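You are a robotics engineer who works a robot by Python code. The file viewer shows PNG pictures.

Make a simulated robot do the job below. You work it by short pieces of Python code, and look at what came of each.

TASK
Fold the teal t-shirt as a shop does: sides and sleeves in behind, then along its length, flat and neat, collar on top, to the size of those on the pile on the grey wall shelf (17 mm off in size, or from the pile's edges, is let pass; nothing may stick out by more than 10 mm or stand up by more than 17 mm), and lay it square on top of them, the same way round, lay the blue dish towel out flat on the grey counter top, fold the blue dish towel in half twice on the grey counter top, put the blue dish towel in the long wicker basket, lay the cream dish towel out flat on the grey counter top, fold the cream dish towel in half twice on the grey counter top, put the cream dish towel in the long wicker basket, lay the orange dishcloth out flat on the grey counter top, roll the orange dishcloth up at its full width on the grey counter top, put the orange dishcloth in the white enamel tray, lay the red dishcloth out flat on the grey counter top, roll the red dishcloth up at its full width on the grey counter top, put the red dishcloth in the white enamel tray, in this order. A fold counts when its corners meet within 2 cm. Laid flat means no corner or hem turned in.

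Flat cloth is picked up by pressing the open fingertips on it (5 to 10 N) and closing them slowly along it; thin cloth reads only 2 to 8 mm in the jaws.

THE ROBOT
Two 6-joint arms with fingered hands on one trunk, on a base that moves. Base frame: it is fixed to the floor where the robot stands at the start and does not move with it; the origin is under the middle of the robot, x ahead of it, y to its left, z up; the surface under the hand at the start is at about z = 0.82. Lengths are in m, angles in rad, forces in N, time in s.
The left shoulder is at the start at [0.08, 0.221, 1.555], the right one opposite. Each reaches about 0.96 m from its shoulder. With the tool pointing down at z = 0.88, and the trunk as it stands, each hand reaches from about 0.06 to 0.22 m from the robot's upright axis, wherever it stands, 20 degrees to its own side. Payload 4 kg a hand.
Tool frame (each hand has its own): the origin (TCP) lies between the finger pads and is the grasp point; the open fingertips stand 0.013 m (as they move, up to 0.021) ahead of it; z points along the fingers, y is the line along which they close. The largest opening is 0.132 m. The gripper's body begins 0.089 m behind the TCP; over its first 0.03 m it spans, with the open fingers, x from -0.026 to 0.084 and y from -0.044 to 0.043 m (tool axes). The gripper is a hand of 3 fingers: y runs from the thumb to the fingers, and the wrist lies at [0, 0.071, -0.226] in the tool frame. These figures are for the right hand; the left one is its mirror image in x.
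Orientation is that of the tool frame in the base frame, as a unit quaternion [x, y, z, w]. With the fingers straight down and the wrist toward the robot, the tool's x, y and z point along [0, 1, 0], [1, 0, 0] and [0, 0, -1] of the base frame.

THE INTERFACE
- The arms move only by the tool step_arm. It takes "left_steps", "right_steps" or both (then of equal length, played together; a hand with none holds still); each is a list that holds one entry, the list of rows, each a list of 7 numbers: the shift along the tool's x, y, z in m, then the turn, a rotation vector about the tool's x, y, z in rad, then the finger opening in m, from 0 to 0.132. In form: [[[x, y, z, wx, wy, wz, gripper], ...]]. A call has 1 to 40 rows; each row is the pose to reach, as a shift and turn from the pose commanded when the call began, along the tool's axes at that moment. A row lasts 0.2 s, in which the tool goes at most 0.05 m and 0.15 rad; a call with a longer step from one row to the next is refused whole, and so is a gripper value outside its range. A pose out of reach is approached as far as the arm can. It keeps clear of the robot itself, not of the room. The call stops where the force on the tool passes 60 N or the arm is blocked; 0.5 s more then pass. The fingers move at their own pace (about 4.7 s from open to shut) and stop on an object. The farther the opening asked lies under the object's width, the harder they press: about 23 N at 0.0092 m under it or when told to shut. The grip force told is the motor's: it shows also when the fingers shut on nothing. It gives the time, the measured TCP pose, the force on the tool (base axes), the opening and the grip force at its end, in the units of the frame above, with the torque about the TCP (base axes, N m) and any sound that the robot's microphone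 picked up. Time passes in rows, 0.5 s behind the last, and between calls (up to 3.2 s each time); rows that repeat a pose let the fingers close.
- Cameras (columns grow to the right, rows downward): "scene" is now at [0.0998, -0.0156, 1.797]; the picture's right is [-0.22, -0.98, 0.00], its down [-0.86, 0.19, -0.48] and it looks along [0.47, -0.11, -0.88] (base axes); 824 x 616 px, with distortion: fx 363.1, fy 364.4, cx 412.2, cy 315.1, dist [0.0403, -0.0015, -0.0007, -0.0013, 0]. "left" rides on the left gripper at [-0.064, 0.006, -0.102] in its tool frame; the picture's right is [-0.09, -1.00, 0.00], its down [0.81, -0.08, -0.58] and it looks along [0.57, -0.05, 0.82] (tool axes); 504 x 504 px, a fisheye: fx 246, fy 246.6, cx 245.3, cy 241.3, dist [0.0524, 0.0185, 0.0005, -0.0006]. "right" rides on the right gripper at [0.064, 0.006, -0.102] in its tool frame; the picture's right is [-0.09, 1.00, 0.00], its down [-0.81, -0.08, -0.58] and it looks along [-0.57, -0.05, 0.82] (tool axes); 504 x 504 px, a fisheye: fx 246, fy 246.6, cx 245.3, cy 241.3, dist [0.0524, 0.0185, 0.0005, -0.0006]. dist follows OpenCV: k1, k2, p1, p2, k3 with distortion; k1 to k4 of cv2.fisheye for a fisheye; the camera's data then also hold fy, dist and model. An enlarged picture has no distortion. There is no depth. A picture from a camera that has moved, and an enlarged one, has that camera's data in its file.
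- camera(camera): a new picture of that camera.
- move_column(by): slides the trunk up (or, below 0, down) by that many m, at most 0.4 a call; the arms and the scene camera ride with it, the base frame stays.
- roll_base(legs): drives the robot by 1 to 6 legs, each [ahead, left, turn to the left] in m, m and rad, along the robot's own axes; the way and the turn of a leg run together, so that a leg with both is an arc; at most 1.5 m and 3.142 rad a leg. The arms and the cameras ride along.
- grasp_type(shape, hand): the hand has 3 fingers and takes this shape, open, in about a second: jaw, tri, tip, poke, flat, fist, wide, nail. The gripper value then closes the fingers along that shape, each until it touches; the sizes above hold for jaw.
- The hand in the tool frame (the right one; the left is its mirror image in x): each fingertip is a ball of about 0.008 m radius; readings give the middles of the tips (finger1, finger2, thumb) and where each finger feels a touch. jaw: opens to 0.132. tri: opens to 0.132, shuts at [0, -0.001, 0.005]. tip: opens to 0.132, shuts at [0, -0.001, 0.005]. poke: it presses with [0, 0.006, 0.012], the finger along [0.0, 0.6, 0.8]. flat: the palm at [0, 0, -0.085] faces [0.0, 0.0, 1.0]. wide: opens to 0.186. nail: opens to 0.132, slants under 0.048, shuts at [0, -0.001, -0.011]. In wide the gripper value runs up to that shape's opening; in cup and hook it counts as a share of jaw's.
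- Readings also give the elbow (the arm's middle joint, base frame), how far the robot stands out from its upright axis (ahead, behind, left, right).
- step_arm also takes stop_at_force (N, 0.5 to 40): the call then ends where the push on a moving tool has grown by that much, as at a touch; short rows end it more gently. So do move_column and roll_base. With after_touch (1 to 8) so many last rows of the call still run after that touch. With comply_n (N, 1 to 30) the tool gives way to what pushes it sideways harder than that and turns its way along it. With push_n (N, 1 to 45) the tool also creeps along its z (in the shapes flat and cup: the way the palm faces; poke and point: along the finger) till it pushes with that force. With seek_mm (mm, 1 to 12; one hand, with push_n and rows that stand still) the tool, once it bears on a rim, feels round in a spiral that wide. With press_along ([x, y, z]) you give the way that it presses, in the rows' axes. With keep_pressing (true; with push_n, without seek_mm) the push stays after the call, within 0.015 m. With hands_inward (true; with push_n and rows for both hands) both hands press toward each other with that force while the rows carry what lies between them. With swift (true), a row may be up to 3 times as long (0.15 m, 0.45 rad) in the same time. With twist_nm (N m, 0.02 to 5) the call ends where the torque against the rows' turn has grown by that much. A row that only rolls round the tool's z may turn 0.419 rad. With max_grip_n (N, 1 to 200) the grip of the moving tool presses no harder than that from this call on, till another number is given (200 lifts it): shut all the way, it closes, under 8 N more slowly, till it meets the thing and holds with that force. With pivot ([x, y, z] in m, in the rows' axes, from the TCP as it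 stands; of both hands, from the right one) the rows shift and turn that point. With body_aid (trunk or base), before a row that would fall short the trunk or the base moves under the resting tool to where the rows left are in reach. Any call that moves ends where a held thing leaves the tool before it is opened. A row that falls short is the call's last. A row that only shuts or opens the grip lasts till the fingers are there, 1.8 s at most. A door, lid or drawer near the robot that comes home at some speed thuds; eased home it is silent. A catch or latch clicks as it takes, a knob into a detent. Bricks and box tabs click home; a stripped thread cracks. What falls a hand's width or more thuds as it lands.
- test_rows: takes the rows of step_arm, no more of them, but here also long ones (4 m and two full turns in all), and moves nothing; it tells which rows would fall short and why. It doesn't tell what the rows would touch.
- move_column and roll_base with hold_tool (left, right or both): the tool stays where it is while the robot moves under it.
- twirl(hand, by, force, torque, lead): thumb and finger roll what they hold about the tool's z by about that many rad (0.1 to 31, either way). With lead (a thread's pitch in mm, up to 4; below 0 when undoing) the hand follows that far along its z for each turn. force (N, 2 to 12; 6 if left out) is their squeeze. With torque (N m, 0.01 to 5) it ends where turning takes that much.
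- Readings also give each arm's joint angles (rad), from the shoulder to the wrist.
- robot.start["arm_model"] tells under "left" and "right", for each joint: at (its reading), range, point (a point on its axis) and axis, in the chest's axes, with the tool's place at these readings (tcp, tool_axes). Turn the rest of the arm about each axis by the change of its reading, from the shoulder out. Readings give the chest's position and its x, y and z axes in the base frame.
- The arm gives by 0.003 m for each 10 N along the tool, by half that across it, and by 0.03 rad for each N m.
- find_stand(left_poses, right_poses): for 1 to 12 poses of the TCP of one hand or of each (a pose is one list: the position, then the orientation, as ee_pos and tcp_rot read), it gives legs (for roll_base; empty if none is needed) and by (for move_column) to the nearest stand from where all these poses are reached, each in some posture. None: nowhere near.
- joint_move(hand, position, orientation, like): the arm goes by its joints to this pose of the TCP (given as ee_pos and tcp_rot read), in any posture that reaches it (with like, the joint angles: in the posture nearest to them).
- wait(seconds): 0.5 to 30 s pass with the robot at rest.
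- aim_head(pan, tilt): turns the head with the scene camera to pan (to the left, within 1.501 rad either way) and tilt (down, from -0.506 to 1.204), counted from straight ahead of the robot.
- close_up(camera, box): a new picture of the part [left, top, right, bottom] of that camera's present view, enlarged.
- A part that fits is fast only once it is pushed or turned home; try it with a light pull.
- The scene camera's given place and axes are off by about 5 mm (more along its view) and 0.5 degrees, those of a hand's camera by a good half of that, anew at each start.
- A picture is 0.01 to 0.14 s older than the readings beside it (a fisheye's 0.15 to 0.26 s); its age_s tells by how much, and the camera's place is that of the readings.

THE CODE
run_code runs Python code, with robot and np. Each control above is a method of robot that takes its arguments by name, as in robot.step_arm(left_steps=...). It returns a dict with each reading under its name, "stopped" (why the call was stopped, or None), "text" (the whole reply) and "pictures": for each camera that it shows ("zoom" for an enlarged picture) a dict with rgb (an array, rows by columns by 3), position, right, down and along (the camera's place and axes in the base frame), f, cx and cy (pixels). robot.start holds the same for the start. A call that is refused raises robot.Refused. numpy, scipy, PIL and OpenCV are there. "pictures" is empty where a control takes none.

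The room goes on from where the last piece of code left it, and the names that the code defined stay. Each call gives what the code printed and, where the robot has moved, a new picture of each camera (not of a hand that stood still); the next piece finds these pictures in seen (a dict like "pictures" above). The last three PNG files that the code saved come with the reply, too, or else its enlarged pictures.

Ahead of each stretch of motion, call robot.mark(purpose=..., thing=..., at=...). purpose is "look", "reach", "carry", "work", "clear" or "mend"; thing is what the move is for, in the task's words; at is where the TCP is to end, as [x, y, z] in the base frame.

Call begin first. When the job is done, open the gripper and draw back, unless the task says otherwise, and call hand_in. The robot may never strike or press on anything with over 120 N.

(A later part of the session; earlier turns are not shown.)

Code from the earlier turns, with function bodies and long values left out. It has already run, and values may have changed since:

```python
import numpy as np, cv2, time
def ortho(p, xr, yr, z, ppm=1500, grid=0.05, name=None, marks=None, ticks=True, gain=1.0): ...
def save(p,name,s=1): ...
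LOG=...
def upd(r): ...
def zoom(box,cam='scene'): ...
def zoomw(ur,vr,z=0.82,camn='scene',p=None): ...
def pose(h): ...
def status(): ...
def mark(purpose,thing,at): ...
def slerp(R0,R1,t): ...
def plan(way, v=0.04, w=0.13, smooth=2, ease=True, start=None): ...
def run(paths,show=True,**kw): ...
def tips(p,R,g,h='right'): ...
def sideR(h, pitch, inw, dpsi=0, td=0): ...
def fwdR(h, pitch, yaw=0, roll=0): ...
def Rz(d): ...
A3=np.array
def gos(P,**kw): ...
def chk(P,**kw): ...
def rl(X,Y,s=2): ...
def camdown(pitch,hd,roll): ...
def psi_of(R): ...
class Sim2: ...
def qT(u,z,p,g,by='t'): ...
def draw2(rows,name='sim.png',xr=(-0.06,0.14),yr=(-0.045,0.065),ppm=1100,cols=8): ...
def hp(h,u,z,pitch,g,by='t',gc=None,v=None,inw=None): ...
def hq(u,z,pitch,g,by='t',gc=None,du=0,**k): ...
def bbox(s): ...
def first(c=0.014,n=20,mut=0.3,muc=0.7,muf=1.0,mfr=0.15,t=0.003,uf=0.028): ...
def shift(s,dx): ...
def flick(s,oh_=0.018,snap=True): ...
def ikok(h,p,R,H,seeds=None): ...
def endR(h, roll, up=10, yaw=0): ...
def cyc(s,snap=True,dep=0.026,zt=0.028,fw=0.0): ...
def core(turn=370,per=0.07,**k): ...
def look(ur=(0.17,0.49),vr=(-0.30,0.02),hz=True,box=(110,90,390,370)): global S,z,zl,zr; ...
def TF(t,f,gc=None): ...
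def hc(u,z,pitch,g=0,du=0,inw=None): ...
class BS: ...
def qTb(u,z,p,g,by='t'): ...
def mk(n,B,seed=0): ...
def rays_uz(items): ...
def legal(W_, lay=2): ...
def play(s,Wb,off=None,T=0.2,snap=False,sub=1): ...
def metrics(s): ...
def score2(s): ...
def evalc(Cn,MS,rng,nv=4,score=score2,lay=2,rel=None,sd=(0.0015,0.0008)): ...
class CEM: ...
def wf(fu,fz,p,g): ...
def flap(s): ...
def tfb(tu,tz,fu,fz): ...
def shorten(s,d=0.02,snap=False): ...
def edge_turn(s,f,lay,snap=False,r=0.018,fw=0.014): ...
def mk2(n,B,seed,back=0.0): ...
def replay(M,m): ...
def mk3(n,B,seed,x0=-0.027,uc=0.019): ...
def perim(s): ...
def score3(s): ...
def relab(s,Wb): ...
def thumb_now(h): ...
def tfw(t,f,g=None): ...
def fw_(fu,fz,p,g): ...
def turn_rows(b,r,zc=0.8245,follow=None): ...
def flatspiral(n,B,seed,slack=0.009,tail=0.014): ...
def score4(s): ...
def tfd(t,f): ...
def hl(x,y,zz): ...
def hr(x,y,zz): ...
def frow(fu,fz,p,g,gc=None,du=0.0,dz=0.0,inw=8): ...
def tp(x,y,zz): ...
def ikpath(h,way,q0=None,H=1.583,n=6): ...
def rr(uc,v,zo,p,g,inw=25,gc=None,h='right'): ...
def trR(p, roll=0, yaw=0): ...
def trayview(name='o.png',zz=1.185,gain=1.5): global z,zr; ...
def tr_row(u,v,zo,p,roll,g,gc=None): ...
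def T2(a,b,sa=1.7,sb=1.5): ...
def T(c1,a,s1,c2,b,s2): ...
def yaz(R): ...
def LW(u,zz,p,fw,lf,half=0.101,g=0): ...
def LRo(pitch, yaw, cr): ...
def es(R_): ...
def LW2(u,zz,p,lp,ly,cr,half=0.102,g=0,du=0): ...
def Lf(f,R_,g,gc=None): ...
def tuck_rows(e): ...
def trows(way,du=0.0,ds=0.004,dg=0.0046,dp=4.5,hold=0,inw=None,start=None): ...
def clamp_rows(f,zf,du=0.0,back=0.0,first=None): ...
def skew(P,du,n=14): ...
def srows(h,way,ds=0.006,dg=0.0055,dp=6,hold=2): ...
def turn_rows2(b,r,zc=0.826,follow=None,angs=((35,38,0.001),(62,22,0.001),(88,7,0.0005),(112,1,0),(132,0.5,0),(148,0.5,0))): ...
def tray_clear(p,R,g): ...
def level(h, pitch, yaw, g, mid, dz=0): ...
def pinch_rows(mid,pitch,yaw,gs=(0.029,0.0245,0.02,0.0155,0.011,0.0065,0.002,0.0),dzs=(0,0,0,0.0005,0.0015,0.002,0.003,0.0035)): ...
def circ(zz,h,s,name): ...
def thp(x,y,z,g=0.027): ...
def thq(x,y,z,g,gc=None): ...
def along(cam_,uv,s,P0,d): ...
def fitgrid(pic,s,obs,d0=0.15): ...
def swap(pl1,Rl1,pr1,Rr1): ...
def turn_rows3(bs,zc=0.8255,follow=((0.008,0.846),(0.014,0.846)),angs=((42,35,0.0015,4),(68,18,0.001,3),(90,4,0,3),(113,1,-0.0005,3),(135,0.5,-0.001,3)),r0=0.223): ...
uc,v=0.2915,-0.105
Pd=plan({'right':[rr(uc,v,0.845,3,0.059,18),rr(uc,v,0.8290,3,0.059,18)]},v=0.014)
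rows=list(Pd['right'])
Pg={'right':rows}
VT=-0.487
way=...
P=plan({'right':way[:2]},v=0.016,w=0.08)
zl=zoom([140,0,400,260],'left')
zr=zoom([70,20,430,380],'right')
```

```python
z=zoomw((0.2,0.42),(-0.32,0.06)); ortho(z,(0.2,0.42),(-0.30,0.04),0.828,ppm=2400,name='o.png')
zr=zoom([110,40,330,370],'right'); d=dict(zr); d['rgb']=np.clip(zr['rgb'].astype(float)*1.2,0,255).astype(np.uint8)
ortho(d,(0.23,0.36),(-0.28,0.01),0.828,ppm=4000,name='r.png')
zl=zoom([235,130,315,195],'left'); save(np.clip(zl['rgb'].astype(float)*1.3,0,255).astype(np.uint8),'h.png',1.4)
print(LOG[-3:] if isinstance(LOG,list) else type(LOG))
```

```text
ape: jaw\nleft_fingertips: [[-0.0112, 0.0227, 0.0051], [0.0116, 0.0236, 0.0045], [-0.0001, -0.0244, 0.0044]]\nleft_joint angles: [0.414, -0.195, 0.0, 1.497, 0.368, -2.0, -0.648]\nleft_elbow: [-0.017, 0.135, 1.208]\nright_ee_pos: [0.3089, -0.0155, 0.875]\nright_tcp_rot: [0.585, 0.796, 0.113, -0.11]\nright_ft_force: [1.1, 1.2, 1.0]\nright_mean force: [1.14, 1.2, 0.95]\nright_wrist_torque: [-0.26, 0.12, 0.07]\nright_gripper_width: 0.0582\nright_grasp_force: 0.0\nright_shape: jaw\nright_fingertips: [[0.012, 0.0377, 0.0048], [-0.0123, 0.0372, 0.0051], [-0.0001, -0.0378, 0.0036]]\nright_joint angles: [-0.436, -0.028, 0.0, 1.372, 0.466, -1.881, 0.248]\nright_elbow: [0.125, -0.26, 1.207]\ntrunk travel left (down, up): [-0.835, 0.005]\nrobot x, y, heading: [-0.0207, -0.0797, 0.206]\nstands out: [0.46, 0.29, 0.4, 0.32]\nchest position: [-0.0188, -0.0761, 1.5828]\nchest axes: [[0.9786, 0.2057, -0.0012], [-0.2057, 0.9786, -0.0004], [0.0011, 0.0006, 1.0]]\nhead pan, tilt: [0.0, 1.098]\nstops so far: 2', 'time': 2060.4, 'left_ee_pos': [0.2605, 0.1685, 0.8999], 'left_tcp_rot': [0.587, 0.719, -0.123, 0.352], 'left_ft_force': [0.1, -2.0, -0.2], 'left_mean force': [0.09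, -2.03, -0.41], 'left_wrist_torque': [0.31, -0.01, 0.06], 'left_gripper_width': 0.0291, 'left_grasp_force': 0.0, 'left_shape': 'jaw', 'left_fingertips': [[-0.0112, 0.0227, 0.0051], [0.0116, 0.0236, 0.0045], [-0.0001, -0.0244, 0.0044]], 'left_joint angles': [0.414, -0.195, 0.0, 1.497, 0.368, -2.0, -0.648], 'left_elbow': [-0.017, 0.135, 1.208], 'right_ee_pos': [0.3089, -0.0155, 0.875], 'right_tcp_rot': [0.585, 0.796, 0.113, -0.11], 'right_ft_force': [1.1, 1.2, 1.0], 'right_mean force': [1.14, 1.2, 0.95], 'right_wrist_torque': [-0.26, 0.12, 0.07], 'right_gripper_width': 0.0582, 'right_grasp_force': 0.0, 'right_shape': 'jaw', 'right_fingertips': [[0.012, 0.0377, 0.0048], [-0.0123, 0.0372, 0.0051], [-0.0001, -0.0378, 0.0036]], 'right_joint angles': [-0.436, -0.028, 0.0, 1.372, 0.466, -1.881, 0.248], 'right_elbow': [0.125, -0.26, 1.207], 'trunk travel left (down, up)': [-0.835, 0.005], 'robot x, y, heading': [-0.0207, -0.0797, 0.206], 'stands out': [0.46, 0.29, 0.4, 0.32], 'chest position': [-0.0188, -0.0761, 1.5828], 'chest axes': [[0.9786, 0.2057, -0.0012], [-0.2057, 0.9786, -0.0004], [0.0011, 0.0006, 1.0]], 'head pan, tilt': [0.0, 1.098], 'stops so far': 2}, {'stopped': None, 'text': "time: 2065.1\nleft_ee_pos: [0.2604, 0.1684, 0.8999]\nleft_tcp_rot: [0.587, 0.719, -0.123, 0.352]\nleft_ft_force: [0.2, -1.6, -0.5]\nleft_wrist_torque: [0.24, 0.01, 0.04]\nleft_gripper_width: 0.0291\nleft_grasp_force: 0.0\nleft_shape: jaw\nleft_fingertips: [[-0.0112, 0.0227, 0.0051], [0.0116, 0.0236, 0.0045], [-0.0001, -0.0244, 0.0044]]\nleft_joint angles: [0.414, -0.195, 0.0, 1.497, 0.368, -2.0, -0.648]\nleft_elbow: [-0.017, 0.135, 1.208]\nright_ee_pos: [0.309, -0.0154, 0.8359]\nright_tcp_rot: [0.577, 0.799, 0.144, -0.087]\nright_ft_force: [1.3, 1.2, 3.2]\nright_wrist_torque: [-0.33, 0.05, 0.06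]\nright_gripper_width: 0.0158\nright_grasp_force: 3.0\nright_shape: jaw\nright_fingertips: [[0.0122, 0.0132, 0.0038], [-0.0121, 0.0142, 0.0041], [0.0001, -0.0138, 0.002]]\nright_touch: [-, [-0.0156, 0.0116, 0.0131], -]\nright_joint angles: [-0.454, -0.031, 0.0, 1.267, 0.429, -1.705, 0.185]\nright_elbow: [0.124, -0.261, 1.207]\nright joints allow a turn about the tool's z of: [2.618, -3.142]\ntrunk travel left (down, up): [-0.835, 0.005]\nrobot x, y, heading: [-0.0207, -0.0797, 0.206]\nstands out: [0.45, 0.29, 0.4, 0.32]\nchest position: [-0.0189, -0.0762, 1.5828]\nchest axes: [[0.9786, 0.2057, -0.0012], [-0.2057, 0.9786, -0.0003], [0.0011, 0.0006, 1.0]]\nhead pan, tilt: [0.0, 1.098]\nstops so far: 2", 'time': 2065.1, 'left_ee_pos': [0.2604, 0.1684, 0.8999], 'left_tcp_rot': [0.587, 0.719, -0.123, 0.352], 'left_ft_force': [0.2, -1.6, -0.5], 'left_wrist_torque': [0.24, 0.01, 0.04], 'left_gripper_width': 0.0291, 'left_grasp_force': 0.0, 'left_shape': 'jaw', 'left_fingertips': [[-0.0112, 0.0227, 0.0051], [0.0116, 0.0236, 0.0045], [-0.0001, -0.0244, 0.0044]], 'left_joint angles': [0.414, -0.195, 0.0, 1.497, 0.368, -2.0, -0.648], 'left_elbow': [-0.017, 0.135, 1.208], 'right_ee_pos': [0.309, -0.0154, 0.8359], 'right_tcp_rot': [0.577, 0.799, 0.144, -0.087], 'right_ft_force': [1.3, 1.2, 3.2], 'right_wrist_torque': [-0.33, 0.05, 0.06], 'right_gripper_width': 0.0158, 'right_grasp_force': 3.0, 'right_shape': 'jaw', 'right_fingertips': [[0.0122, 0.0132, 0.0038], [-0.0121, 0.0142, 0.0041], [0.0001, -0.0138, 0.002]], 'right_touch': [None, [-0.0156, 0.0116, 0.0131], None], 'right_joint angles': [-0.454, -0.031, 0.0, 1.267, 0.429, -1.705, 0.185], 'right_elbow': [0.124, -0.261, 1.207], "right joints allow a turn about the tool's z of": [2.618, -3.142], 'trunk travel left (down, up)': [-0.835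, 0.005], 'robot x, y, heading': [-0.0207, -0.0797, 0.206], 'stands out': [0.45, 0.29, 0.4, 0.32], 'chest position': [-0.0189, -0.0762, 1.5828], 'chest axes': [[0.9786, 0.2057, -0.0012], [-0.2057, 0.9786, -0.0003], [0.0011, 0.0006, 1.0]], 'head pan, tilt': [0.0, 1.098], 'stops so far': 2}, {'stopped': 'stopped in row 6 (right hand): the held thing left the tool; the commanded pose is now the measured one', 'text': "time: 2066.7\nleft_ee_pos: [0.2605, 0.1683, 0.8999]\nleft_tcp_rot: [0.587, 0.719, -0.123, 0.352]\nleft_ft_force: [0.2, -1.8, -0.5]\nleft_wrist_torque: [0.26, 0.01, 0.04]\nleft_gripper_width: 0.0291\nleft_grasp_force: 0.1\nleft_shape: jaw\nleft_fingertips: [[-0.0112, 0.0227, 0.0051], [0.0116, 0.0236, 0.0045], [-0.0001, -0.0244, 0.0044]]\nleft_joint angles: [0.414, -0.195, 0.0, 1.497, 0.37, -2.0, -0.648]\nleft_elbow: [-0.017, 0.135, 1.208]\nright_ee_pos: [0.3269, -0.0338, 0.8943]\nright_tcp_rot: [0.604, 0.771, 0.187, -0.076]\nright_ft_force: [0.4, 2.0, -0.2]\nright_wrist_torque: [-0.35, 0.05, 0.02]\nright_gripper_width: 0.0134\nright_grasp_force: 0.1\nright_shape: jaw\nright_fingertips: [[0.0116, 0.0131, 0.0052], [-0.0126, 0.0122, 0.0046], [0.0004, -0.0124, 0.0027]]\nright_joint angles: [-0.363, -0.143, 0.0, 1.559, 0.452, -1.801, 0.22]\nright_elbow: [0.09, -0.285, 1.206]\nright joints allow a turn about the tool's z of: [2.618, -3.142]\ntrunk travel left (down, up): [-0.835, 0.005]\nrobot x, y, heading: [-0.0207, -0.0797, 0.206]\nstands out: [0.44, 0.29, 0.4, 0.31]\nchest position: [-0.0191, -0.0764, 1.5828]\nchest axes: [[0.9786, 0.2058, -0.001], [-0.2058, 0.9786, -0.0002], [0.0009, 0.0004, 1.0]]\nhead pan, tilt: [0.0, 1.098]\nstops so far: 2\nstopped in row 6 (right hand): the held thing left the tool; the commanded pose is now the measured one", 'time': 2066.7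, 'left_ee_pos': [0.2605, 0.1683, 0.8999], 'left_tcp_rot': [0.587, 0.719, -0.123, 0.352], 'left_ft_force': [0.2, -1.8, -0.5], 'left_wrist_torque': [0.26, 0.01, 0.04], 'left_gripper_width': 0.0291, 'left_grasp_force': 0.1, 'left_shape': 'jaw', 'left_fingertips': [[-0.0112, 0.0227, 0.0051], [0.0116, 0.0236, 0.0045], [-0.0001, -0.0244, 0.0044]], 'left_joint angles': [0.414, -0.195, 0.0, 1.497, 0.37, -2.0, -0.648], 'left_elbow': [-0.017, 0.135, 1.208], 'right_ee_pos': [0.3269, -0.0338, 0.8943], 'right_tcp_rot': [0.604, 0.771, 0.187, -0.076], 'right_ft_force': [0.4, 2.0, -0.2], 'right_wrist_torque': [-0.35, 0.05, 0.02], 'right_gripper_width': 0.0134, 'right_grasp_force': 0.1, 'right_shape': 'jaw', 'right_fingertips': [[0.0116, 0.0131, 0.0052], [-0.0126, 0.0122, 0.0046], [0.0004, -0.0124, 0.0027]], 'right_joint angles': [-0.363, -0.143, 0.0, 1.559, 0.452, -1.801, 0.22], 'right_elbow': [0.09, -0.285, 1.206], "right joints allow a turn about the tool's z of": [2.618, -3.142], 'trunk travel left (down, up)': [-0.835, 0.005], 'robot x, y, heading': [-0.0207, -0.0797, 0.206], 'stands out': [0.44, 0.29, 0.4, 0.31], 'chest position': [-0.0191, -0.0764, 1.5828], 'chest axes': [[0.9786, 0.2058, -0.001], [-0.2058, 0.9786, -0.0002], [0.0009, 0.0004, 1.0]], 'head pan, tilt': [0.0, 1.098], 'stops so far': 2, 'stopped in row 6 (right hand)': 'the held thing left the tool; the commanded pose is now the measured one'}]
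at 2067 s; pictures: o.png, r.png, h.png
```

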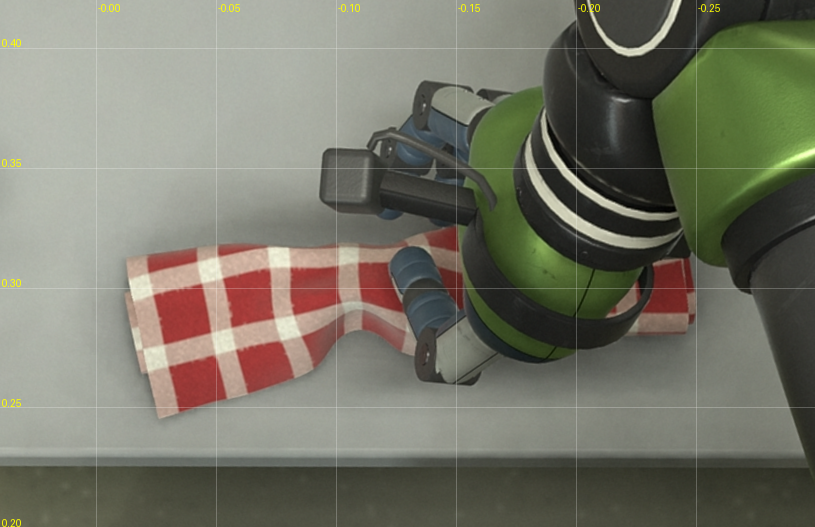

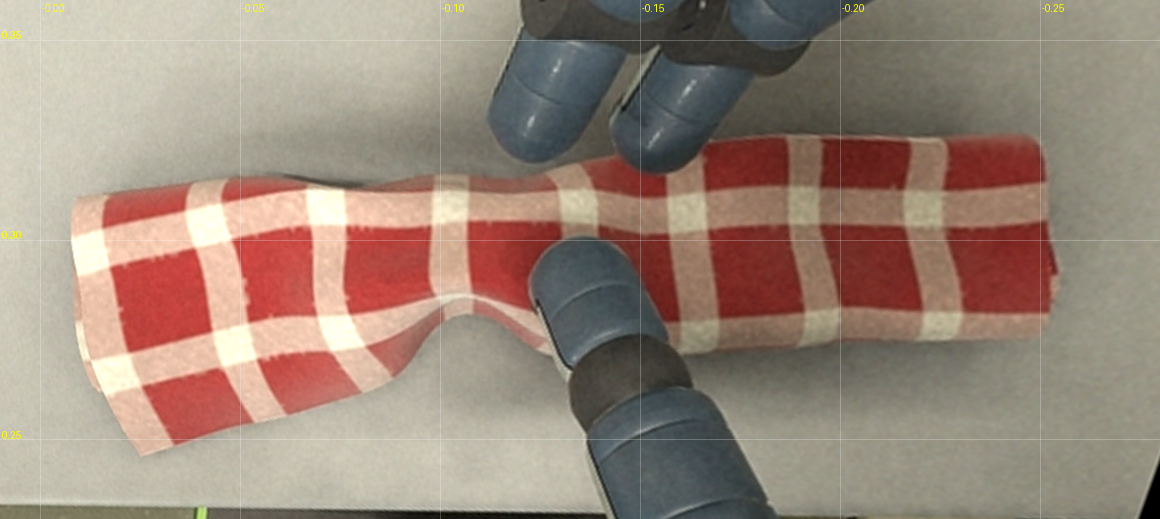

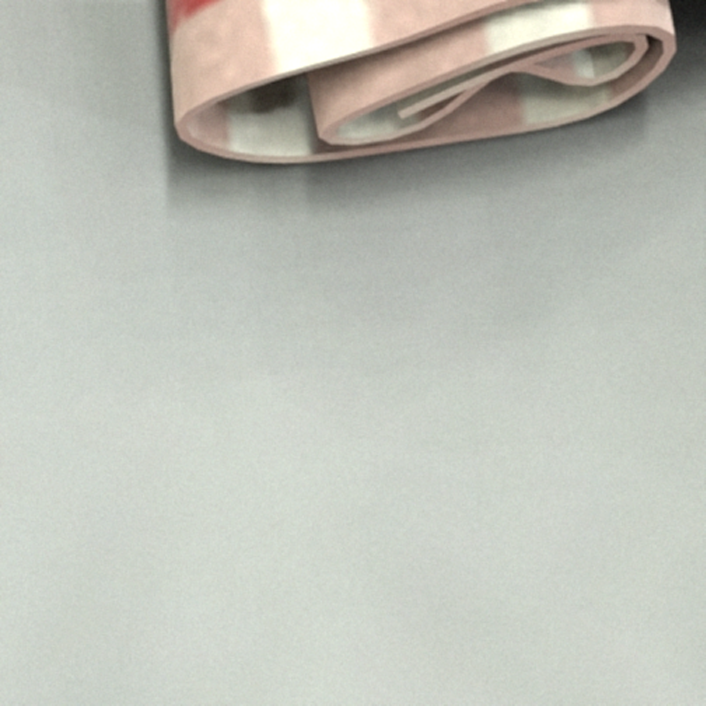

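```python
for r_ in LOG:
    if isinstance(r_,dict) and 'right_ee_pos' in r_ and r_.get('time',0)>1500:
        p_=r_['right_ee_pos']
        if (0.006<r_['right_gripper_width']<0.03 and r_['right_grasp_force']>1.0 and p_[2]>0.95):
            print(r_['time'],p_,r_['right_gripper_width'],r_['right_grasp_force'],r_['right_fingertips'])
zl=zoom([235,105,325,175],'left'); save(np.clip(zl['rgb'].astype(float)*1.3,0,255).astype(np.uint8),'h.png',1.4)
```

```text
1581.0 [0.4525, -0.1345, 1.0187] 0.0146 3.0 [[0.0115, 0.0133, 0.0042], [-0.0122, 0.0136, 0.0055], [-0.0007, -0.0131, 0.0038]]
1605.0 [0.7708, -0.3027, 1.1818] 0.0094 8.2 [[0.0118, 0.01, 0.0041], [-0.0125, 0.0101, 0.0036], [0.0001, -0.0099, 0.0023]]
1965.1 [0.479, 0.0011, 1.0373] 0.0066 9.5 [[0.0116, 0.0079, 0.0032], [-0.0118, 0.0076, 0.0032], [-0.0001, -0.0047, 0.0014]]
at 2067 s; pictures: h.png
```

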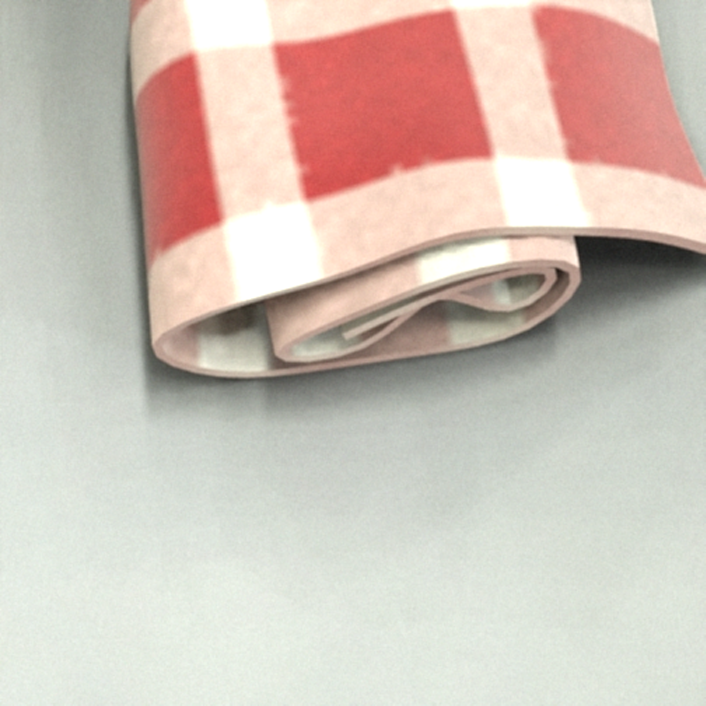

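```python
for r_ in LOG:
    if isinstance(r_,dict) and 'right_ee_pos' in r_ and 1560<r_.get('time',0)<1800:
        p_=r_['right_ee_pos']
        if p_[2]>1.0 or (r_['right_grasp_force']>0.5 and r_['right_gripper_width']>0.008):
            print(r_['time'],p_,r_['right_gripper_width'],r_['right_grasp_force'],r_['right_fingertips'][2], r_.get('right_touch'))
```

```text
1563.5 [0.3883, -0.0982, 0.8371] 0.0162 3.0 [0.0002, -0.0127, 0.0022] None
1566.0 [0.4031, -0.0928, 0.838] 0.0419 2.2 [0.0, -0.0251, 0.0029] [None, [-0.0161, 0.0322, 0.0137], None]
1577.6 [0.3862, -0.0333, 0.8361] 0.0216 6.4 [-0.0006, -0.0137, 0.0022] [None, [-0.0159, 0.0162, 0.0132], None]
1581.0 [0.4525, -0.1345, 1.0187] 0.0146 3.0 [-0.0007, -0.0131, 0.0038] None
1588.3 [0.8087, -0.3307, 1.2933] 0.0093 0.7 [-0.0003, -0.0134, 0.004] None
1592.5 [0.8379, -0.2846, 1.2359] 0.0093 1.0 [-0.0003, -0.0134, 0.004] None
1597.1 [0.876, -0.265, 1.2495] 0.0573 0.0 [-0.0009, -0.0383, 0.0042] None
1599.5 [0.7707, -0.307, 1.2033] 0.0539 0.1 [0.0008, -0.0357, 0.0043] None
1601.8 [0.772, -0.3069, 1.1824] 0.0539 0.0 [0.0008, -0.0357, 0.0043] [None, [-0.0157, 0.036, 0.0148], None]
1605.0 [0.7708, -0.3027, 1.1818] 0.0094 8.2 [0.0001, -0.0099, 0.0023] None
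1609.0 [0.8412, -0.2891, 1.4189] 0.0018 4.0 [0.0006, -0.0083, 0.0031] None
1617.5 [0.5197, -0.0775, 1.2447] 0.0018 3.8 [0.0006, -0.0083, 0.0031] None
1621.9 [0.5177, -0.0668, 1.2449] 0.0018 3.7 [0.0006, -0.0083, 0.0031] None
1625.5 [0.5177, -0.0668, 1.2448] 0.0018 4.4 [0.0006, -0.0083, 0.0031] None
1630.6 [0.5281, -0.1048, 1.1197] 0.0154 0.0 [0.0014, -0.0165, 0.0038] None
1633.1 [0.4752, -0.1692, 1.0305] 0.0262 0.0 [0.0003, -0.0228, 0.0038] None
1645.8 [0.4751, -0.1692, 1.0305] 0.0262 0.1 [0.0003, -0.0228, 0.0038] None
1662.8 [0.3946, -0.0254, 1.0099] 0.0264 0.1 [0.0003, -0.0228, 0.0038] None
1676.1 [0.471, -0.0797, 1.0331] 0.0264 0.1 [0.0003, -0.0228, 0.0038] None
1688.5 [0.5059, -0.0205, 1.0117] 0.0 8.8 [0.0003, -0.0062, 0.0053] None
1693.5 [0.5197, -0.0858, 1.0947] 0.0 9.3 [0.0003, -0.0062, 0.0053] None
1713.9 [0.5189, -0.0889, 1.1005] 0.0 9.2 [0.0003, -0.0062, 0.0053] None
at 2067 s; pictures: none, as the robot has not moved
```

```python
for r_ in LOG:
    if isinstance(r_,dict) and 'right_ee_pos' in r_ and 1790<r_.get('time',0)<1930:
        p_=r_['right_ee_pos']
        if p_[2]>1.0 or (r_['right_grasp_force']>0.5 and r_['right_gripper_width']>0.008):
            print(r_['time'],p_,r_['right_gripper_width'],r_['right_grasp_force'],r_['right_fingertips'][2], r_.get('right_touch'))
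```

```text
1815.0 [0.3057, -0.0169, 0.8359] 0.0187 3.1 [0.0002, -0.0151, 0.003] [None, [-0.0169, 0.0135, 0.0138], [-0.005, -0.0141, 0.0134]]
1818.7 [0.4437, -0.1379, 1.0346] 0.0098 0.6 [0.0006, -0.0133, 0.0042] None
1825.6 [0.7674, -0.3384, 1.3354] 0.0098 0.3 [0.0006, -0.0133, 0.0042] None
1830.6 [0.8673, -0.306, 1.2017] 0.0098 0.1 [0.0001, -0.011, 0.0044] None
1833.8 [0.8309, -0.3022, 1.2665] 0.041 0.0 [-0.0002, -0.0294, 0.0042] None
1839.1 [0.498, -0.1926, 1.2009] 0.027 0.1 [-0.0001, -0.0226, 0.0046] None
1850.9 [0.8104, -0.0727, 0.8369] 0.0088 5.9 [0.0, -0.0086, 0.0021] None
1868.7 [0.5069, 0.0003, 1.2322] 0.0027 4.0 [0.0008, -0.0072, 0.0022] None
1875.2 [0.5069, 0.0002, 1.2328] 0.0027 4.2 [0.0008, -0.0072, 0.0022] None
1877.3 [0.5072, 0.0003, 1.2328] 0.0027 4.0 [0.0008, -0.0072, 0.0022] None
1878.8 [0.5072, 0.0002, 1.2327] 0.0027 4.4 [0.0008, -0.0072, 0.0022] None
1880.4 [0.5071, 0.0003, 1.2328] 0.0027 4.2 [0.0008, -0.0072, 0.0022] None
1882.1 [0.5073, 0.0001, 1.2328] 0.0027 4.1 [0.0008, -0.0072, 0.0022] None
1886.0 [0.5072, 0.0002, 1.2328] 0.0027 4.0 [0.0008, -0.0072, 0.0022] None
1892.1 [0.5184, -0.0816, 1.0998] 0.0026 4.4 [0.0008, -0.0072, 0.0022] None
1894.3 [0.5184, -0.0815, 1.0997] 0.0026 3.6 [0.0008, -0.0072, 0.0022] None
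1896.9 [0.5183, -0.0815, 1.0998] 0.0026 3.8 [0.0008, -0.0072, 0.0022] None
1898.3 [0.5185, -0.0814, 1.0999] 0.0026 4.2 [0.0008, -0.0072, 0.0022] None
1899.1 [0.5184, -0.0813, 1.0999] 0.0027 4.4 [-0.0003, -0.0071, 0.0036] None
1901.3 [0.5185, -0.0812, 1.0998] 0.0022 9.0 [0.0003, -0.0072, 0.0019] None
1902.0 [0.5184, -0.0811, 1.0999] 0.0022 9.1 [0.0003, -0.0072, 0.0019] None
1903.2 [0.5187, -0.0817, 1.0999] 0.0 3.6 [-0.0001, -0.0069, 0.0031] None
1913.4 [0.4959, -0.0147, 1.3398] 0.0 3.8 [-0.0001, -0.0069, 0.0031] None
1916.7 [0.4959, -0.015, 1.3398] 0.0 3.6 [-0.0001, -0.0069, 0.0031] None
1918.6 [0.4954, -0.0153, 1.3401] 0.0 4.3 [-0.0001, -0.0069, 0.0031] None
1921.2 [0.4958, -0.0152, 1.3399] 0.0 4.3 [-0.0001, -0.0069, 0.0031] None
1929.3 [0.4957, -0.0153, 1.34] 0.0 4.4 [-0.0001, -0.0069, 0.0031] None
at 2067 s; pictures: none, as the robot has not moved
```

```python
uc,v=0.2975,-0.104
Pd=plan({'right':[rr(uc+0.001,v-0.006,0.866,5,0.052,19),rr(uc,v,0.845,3.5,0.053,18),rr(uc,v,0.8293,3.5,0.053,18)]},v=0.014)
rows=list(Pd['right'])
for s in np.linspace(0,1,12)[1:]:
    g_=0.053+(0.004-0.053)*s
    rows.append(rr(uc,v,0.8293+0.0007*s,3.5+4.5*s,g_,18))
rows+= [rows[-1]]*3
Pg={'right':rows}
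for r_ in rows: print(np.round(r_[0],4),round(r_[2],4),np.round(tips(*r_),4)[1:].tolist())
print(chk(Pg))
```

```text
[ 0.3022 -0.1257  0.8915] 0.017 [[0.3192, -0.1366, 0.8858], [0.2859, -0.123, 0.8846]]
[ 0.3008 -0.1199  0.8842] 0.0298 [[0.3243, -0.1307, 0.8789], [0.2779, -0.1174, 0.8769]]
[ 0.2992 -0.1126  0.8734] 0.0446 [[0.3301, -0.1228, 0.868], [0.2685, -0.1108, 0.8664]]
[ 0.2981 -0.1072  0.8614] 0.052 [[0.3326, -0.1171, 0.8555], [0.2635, -0.1059, 0.855]]
[ 0.2976 -0.1047  0.8485] 0.0529 [[0.3325, -0.1146, 0.8423], [0.2625, -0.1035, 0.8425]]
[ 0.2975 -0.104   0.8393] 0.053 [[0.3325, -0.1139, 0.8329], [0.2623, -0.1028, 0.8333]]
[ 0.2975 -0.104   0.8356] 0.053 [[0.3325, -0.1139, 0.8293], [0.2623, -0.1028, 0.8297]]
[ 0.2975 -0.104   0.8356] 0.0485 [[0.3303, -0.1139, 0.8294], [0.2646, -0.1028, 0.8295]]
[ 0.2975 -0.104   0.8356] 0.0441 [[0.3281, -0.1139, 0.8294], [0.2668, -0.1028, 0.8295]]
[ 0.2975 -0.104   0.8356] 0.0396 [[0.3259, -0.1139, 0.8295], [0.2691, -0.1028, 0.8295]]
[ 0.2975 -0.104   0.8357] 0.0352 [[0.3237, -0.1139, 0.8296], [0.2714, -0.1028, 0.8295]]
[ 0.2975 -0.104   0.8358] 0.0307 [[0.3216, -0.1139, 0.8296], [0.2736, -0.1028, 0.8296]]
[ 0.2975 -0.104   0.8359] 0.0263 [[0.3194, -0.1139, 0.8297], [0.2759, -0.1028, 0.8298]]
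[ 0.2975 -0.104   0.8361] 0.0218 [[0.3172, -0.1139, 0.8297], [0.2781, -0.1028, 0.8301]]
[ 0.2975 -0.104   0.8362] 0.0174 [[0.3151, -0.1139, 0.8298], [0.2804, -0.1028, 0.8304]]
[ 0.2975 -0.104   0.8365] 0.0129 [[0.3129, -0.1139, 0.8299], [0.2826, -0.1028, 0.8308]]
[ 0.2975 -0.104   0.8367] 0.0085 [[0.3107, -0.1139, 0.8299], [0.2849, -0.1028, 0.8312]]
[ 0.2975 -0.104   0.837 ] 0.004 [[0.3086, -0.1139, 0.83], [0.2871, -0.1028, 0.8317]]
[ 0.2975 -0.104   0.837 ] 0.004 [[0.3086, -0.1139, 0.83], [0.2871, -0.1028, 0.8317]]
[ 0.2975 -0.104   0.837 ] 0.004 [[0.3086, -0.1139, 0.83], [0.2871, -0.1028, 0.8317]]
[ 0.2975 -0.104   0.837 ] 0.004 [[0.3086, -0.1139, 0.83], [0.2871, -0.1028, 0.8317]]
 chk right n 21 err 0.0000 [] jmargin 0.17 dq 0.08 clear 0.024 tknuckle/counter@16 q [-0.45 -0.01  1.25  0.43 -1.7   0.18]
 arms apart 0.144 fknuckle/cam@6
at 2067 s; pictures: none, as the robot has not moved
```

```python
p0,R0=pose('right')
pa,Ra,ga=rr(uc,v,0.852,3.5,0.053,18)
rows=[]
for i,s in enumerate(np.linspace(0,1,9)[1:]):
    e=s*s*(1.6-0.6*s) if s<1 else 1.0
    eh=s*s*(3-2*s)
    p=A3([p0[0]+(pa[0]-p0[0])*eh,p0[1]+(pa[1]-p0[1])*eh,p0[2]+(pa[2]-p0[2])*e])
    rows.append((p,slerp(R0,Ra,eh),min(0.053,0.0134+0.0056*(i+1))))
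for zo in (0.843,0.835,0.8305,0.8293): rows.append(rr(uc,v,zo,3.5,0.053,18))
for s in np.linspace(0,1,12)[1:]:
    g_=0.053+(0.004-0.053)*s
    rows.append(rr(uc,v,0.8293+0.0004*s,3.5+4.5*s,g_,18))
rows+= [rows[-1]]*3
Pg={'right':rows}
mark('mend','red dishcloth',rows[-1][0])
gos(Pg,max_grip_n=6)
print(LOG[-1]['right_fingertips'],LOG[-1].get('right_touch'))
zl=zoom([170,20,370,220],'left'); zr=zoom([130,90,370,330],'right')
save(np.hstack([zl['rgb'],zr['rgb']]),'h.png',1.6)
```

```text
chk right n 26 err 0.0001 [] jmargin 0.16 dq 0.05 clear 0.024 tknuckle/counter@22 q [-0.45 -0.01  1.25  0.43 -1.7   0.18]
 arms apart 0.144 fknuckle/cam@11
left [0.2983 0.085  0.8999] psi -0 z [ 0.17 -0.67 -0.72] F [-0.4 -1.8 -0.7] w 0.0291 g 0.1 q [ 0.41 -0.2   1.5   0.37 -2.   -0.65]
right [ 0.2973 -0.1041  0.837 ] psi 0 z [ 0.14  0.31 -0.94] F [ 1.3 -0.3  0.9] w 0.0243 g 2.8 q [-0.45 -0.02  1.26  0.43 -1.7   0.18]
chest [-0.0402 -0.0672  1.5828] hd -5.1 t 2072.1 stopped None
[[0.0119, 0.0172, 0.0042], [-0.0126, 0.018, 0.0041], [0.0003, -0.0186, 0.0022]] None
at 2072 s; pictures: scene, right, h.png
```

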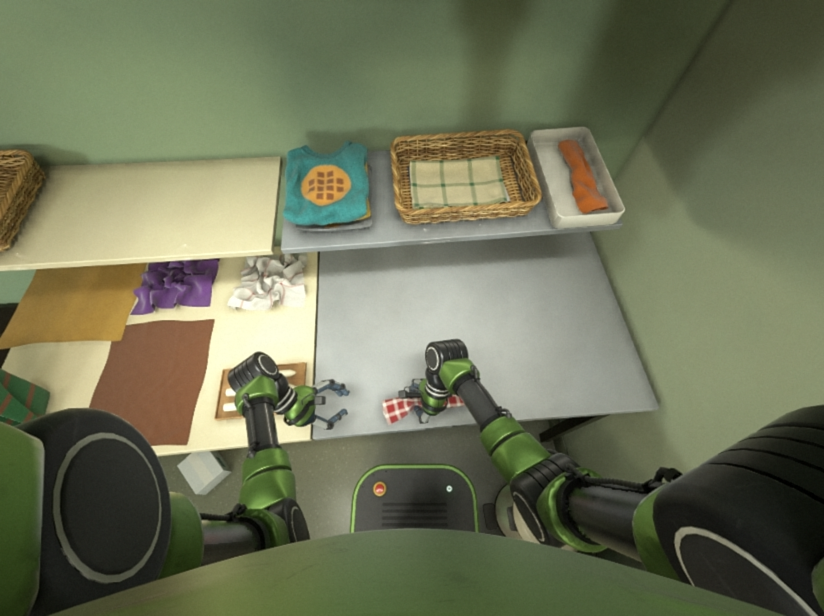

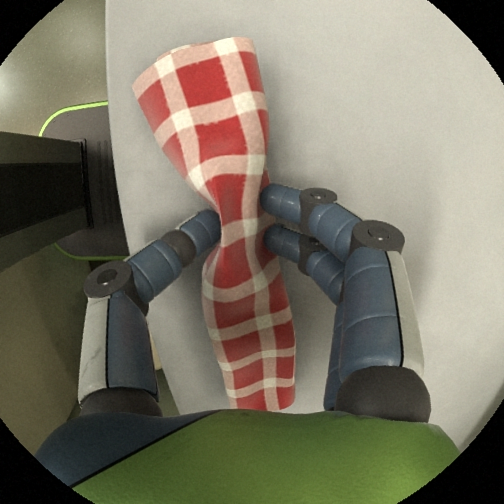

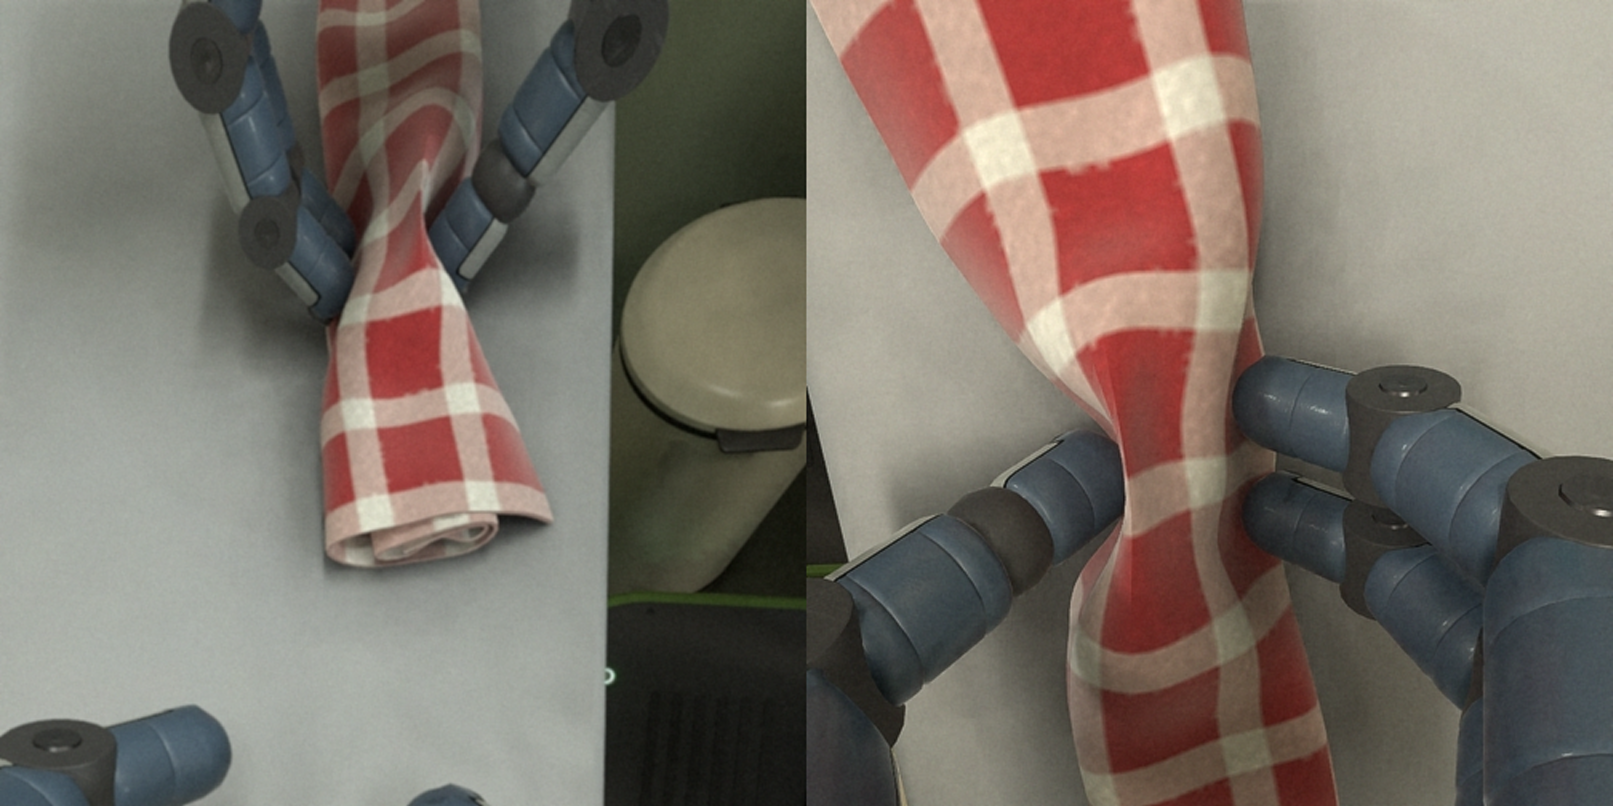

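```python
r_=robot.wait(seconds=1.5); upd(r_)
status()
print(r_['right_fingertips'],r_.get('right_touch'))
zl=zoom([170,20,370,220],'left'); zr=zoom([130,90,370,330],'right')
save(np.hstack([zl['rgb'],zr['rgb']]),'h.png',1.6)
```

```text
left [0.2984 0.085  0.8999] psi -0 z [ 0.17 -0.67 -0.72] F [-0.3 -1.5 -0.5] w 0.0291 g 0.1 q [ 0.41 -0.2   1.5   0.37 -2.   -0.65]
right [ 0.2972 -0.1042  0.837 ] psi 0 z [ 0.13  0.31 -0.94] F [ 1.4 -0.1  1.1] w 0.0243 g 3.3 q [-0.45 -0.02  1.26  0.43 -1.7   0.18]
chest [-0.0402 -0.0672  1.5828] hd -5.1 t 2073.6 stopped None
[[0.0119, 0.0172, 0.0042], [-0.0126, 0.018, 0.0041], [0.0003, -0.0186, 0.0022]] None
at 2074 s; pictures: scene, h.png
```

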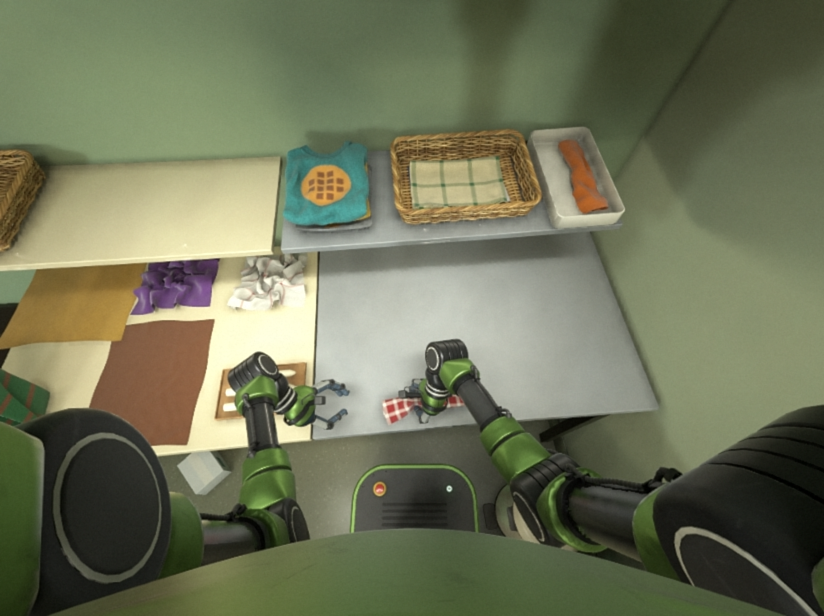

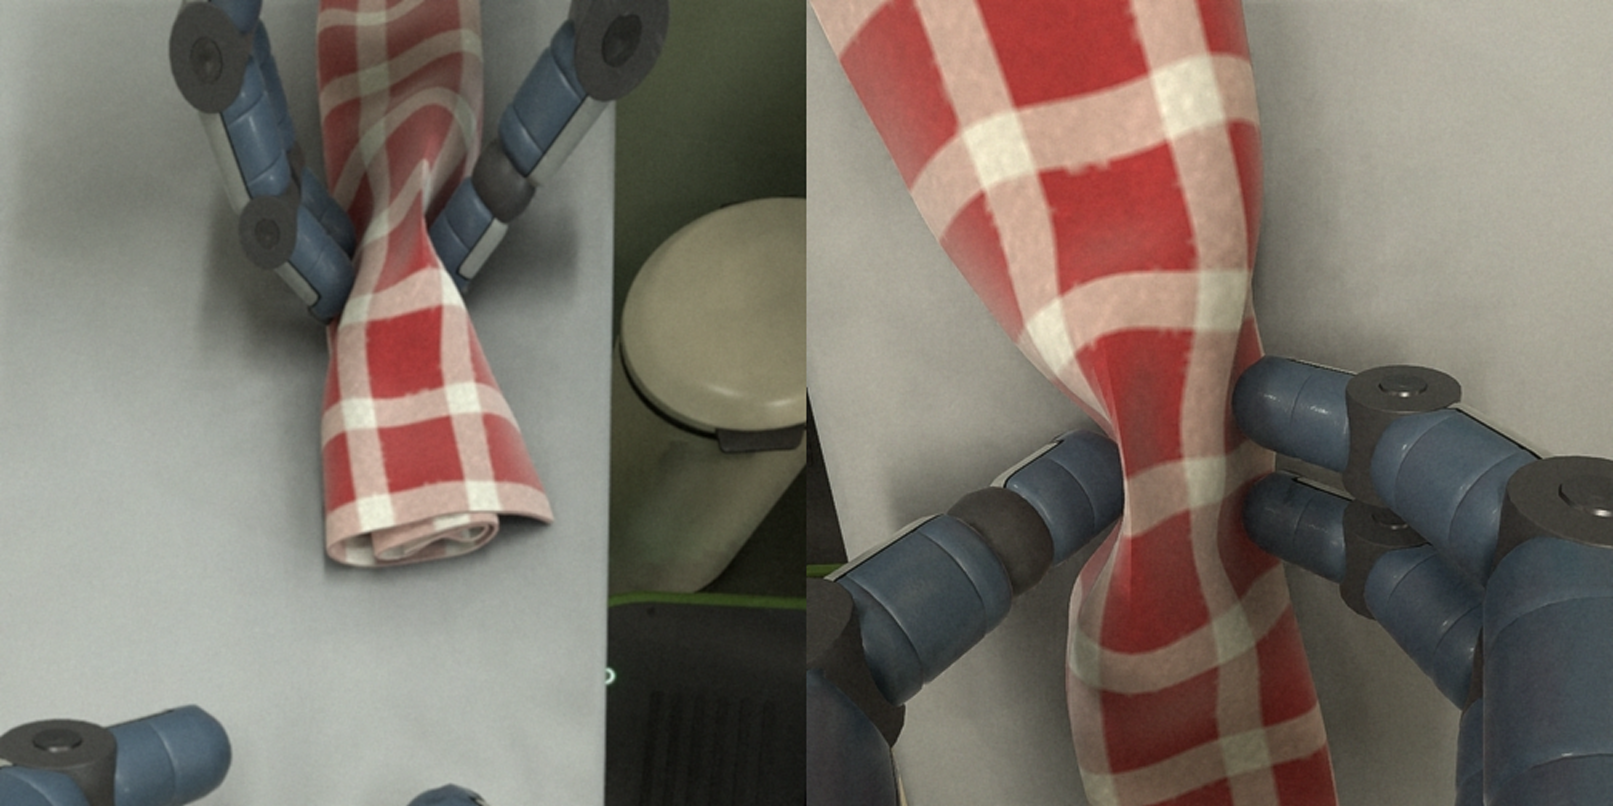

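```python
p0,R0=pose('right')
run({'right':[(p0,R0,0.005)]*6},max_grip_n=14)
print(LOG[-1]['right_fingertips'],LOG[-1].get('right_touch'))
zl=zoom([170,20,370,220],'left'); zr=zoom([130,90,370,330],'right')
save(np.hstack([zl['rgb'],zr['rgb']]),'h.png',1.6)
```

```text
left [0.2984 0.0849 0.8999] psi -0 z [ 0.17 -0.67 -0.72] F [-0.6 -1.8 -0.5] w 0.0291 g 0.1 q [ 0.41 -0.2   1.5   0.37 -2.   -0.65]
right [ 0.2973 -0.1042  0.8374] psi 0 z [ 0.14  0.31 -0.94] F [ 1.7 -0.3  2.1] w 0.0109 g 5.3 q [-0.45 -0.02  1.26  0.43 -1.7   0.19]
chest [-0.0402 -0.0673  1.5828] hd -5.1 t 2075.5 stopped None
[[0.012, 0.0102, 0.0047], [-0.0125, 0.0116, 0.0035], [-0.0005, -0.0101, 0.0021]] None
at 2076 s; pictures: scene, right, h.png
```

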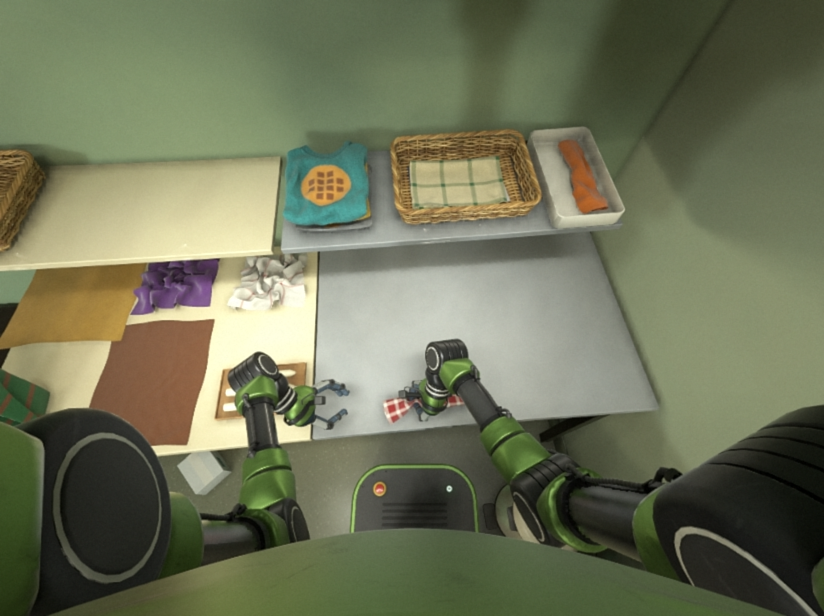

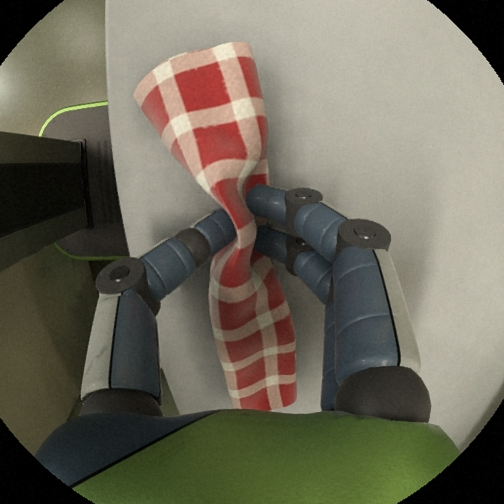

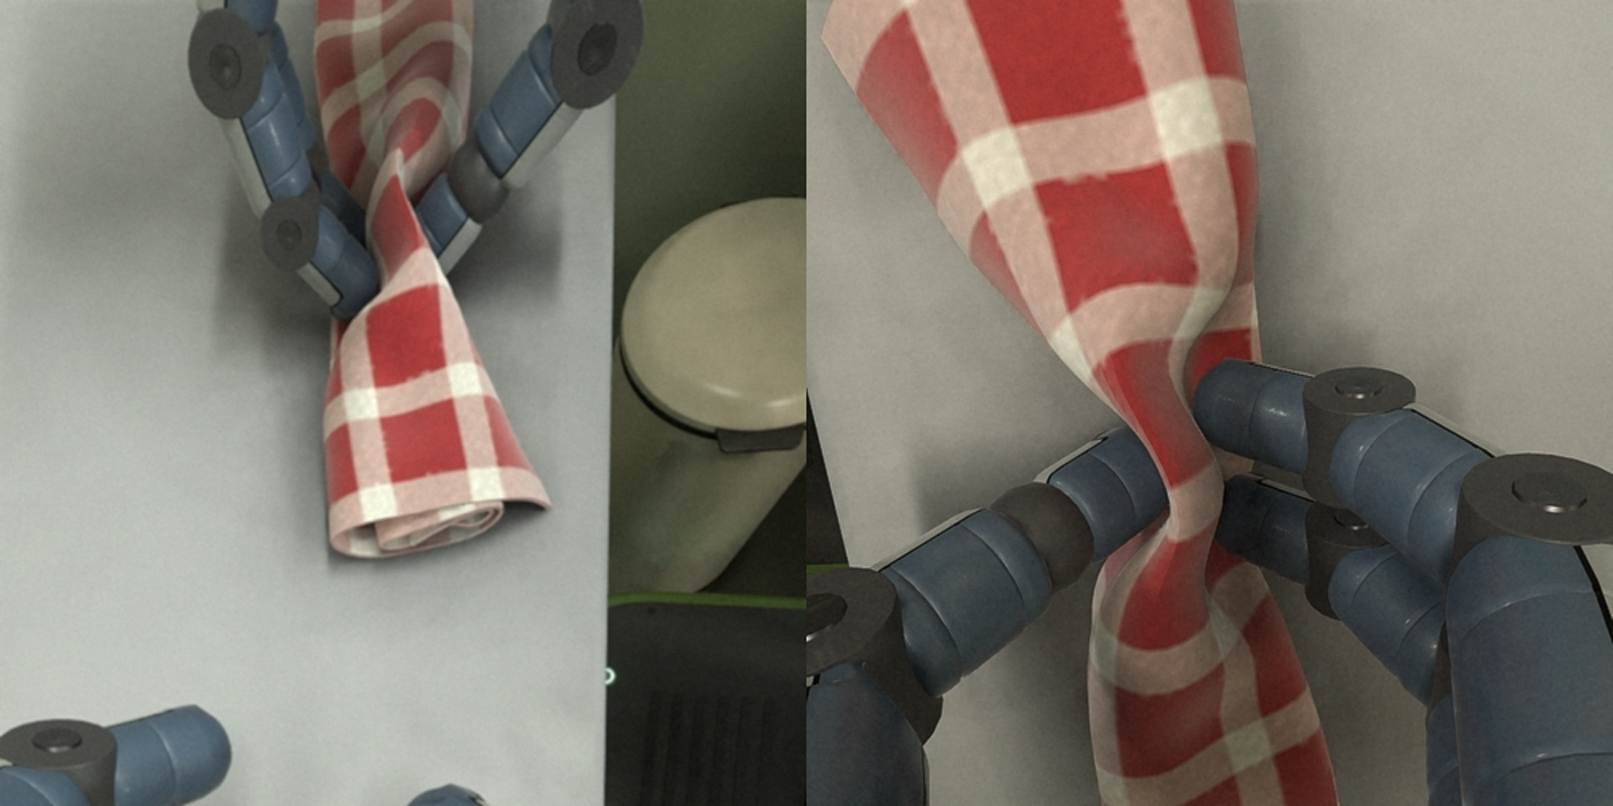

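```python
GG=0.005
way=[(p_,R_,GG) for p_,R_,_ in way]
way[0]=(A3([uc,v,0.862]),sideR('right',9,18),GG)
way[1]=(A3([0.318,-0.135,0.915]),Rz(-7)@sideR('right',13,22),GG)
mark('carry','red dishcloth',[0.747,VT,1.195])
P=plan({'right':way[:2]},v=0.011,w=0.06)
gos(P)
print(LOG[-1]['right_fingertips'])
zl=zoom([150,0,370,220],'left'); zr=zoom([70,20,430,380],'right')
save(np.hstack([zl['rgb'],zr['rgb']]),'h.png',1.6)
```

```text
chk right n 11 err 0.0001 [] jmargin 0.18 dq 0.05 clear 0.027 tknuckle/counter@0 q [-0.32 -0.14  1.61  0.46 -1.83  0.21]
 arms apart 0.144 cam/cam@2
left [0.2984 0.0848 0.8998] psi -0 z [ 0.17 -0.67 -0.72] F [-0.5 -1.6 -0.5] w 0.0291 g 0.0 q [ 0.41 -0.2   1.5   0.37 -2.   -0.65]
right [ 0.3188 -0.1347  0.9144] psi -7 z [ 0.25  0.35 -0.9 ] F [1.4 0.6 0.6] w 0.0066 g 3.1 q [-0.32 -0.14  1.61  0.46 -1.83  0.21]
chest [-0.0404 -0.0673  1.5828] hd -5.1 t 2078.2 stopped None
[[0.0121, 0.0093, 0.005], [-0.0113, 0.0095, 0.0045], [-0.0001, -0.0104, 0.0034]]
at 2078 s; pictures: scene, right, h.png
```

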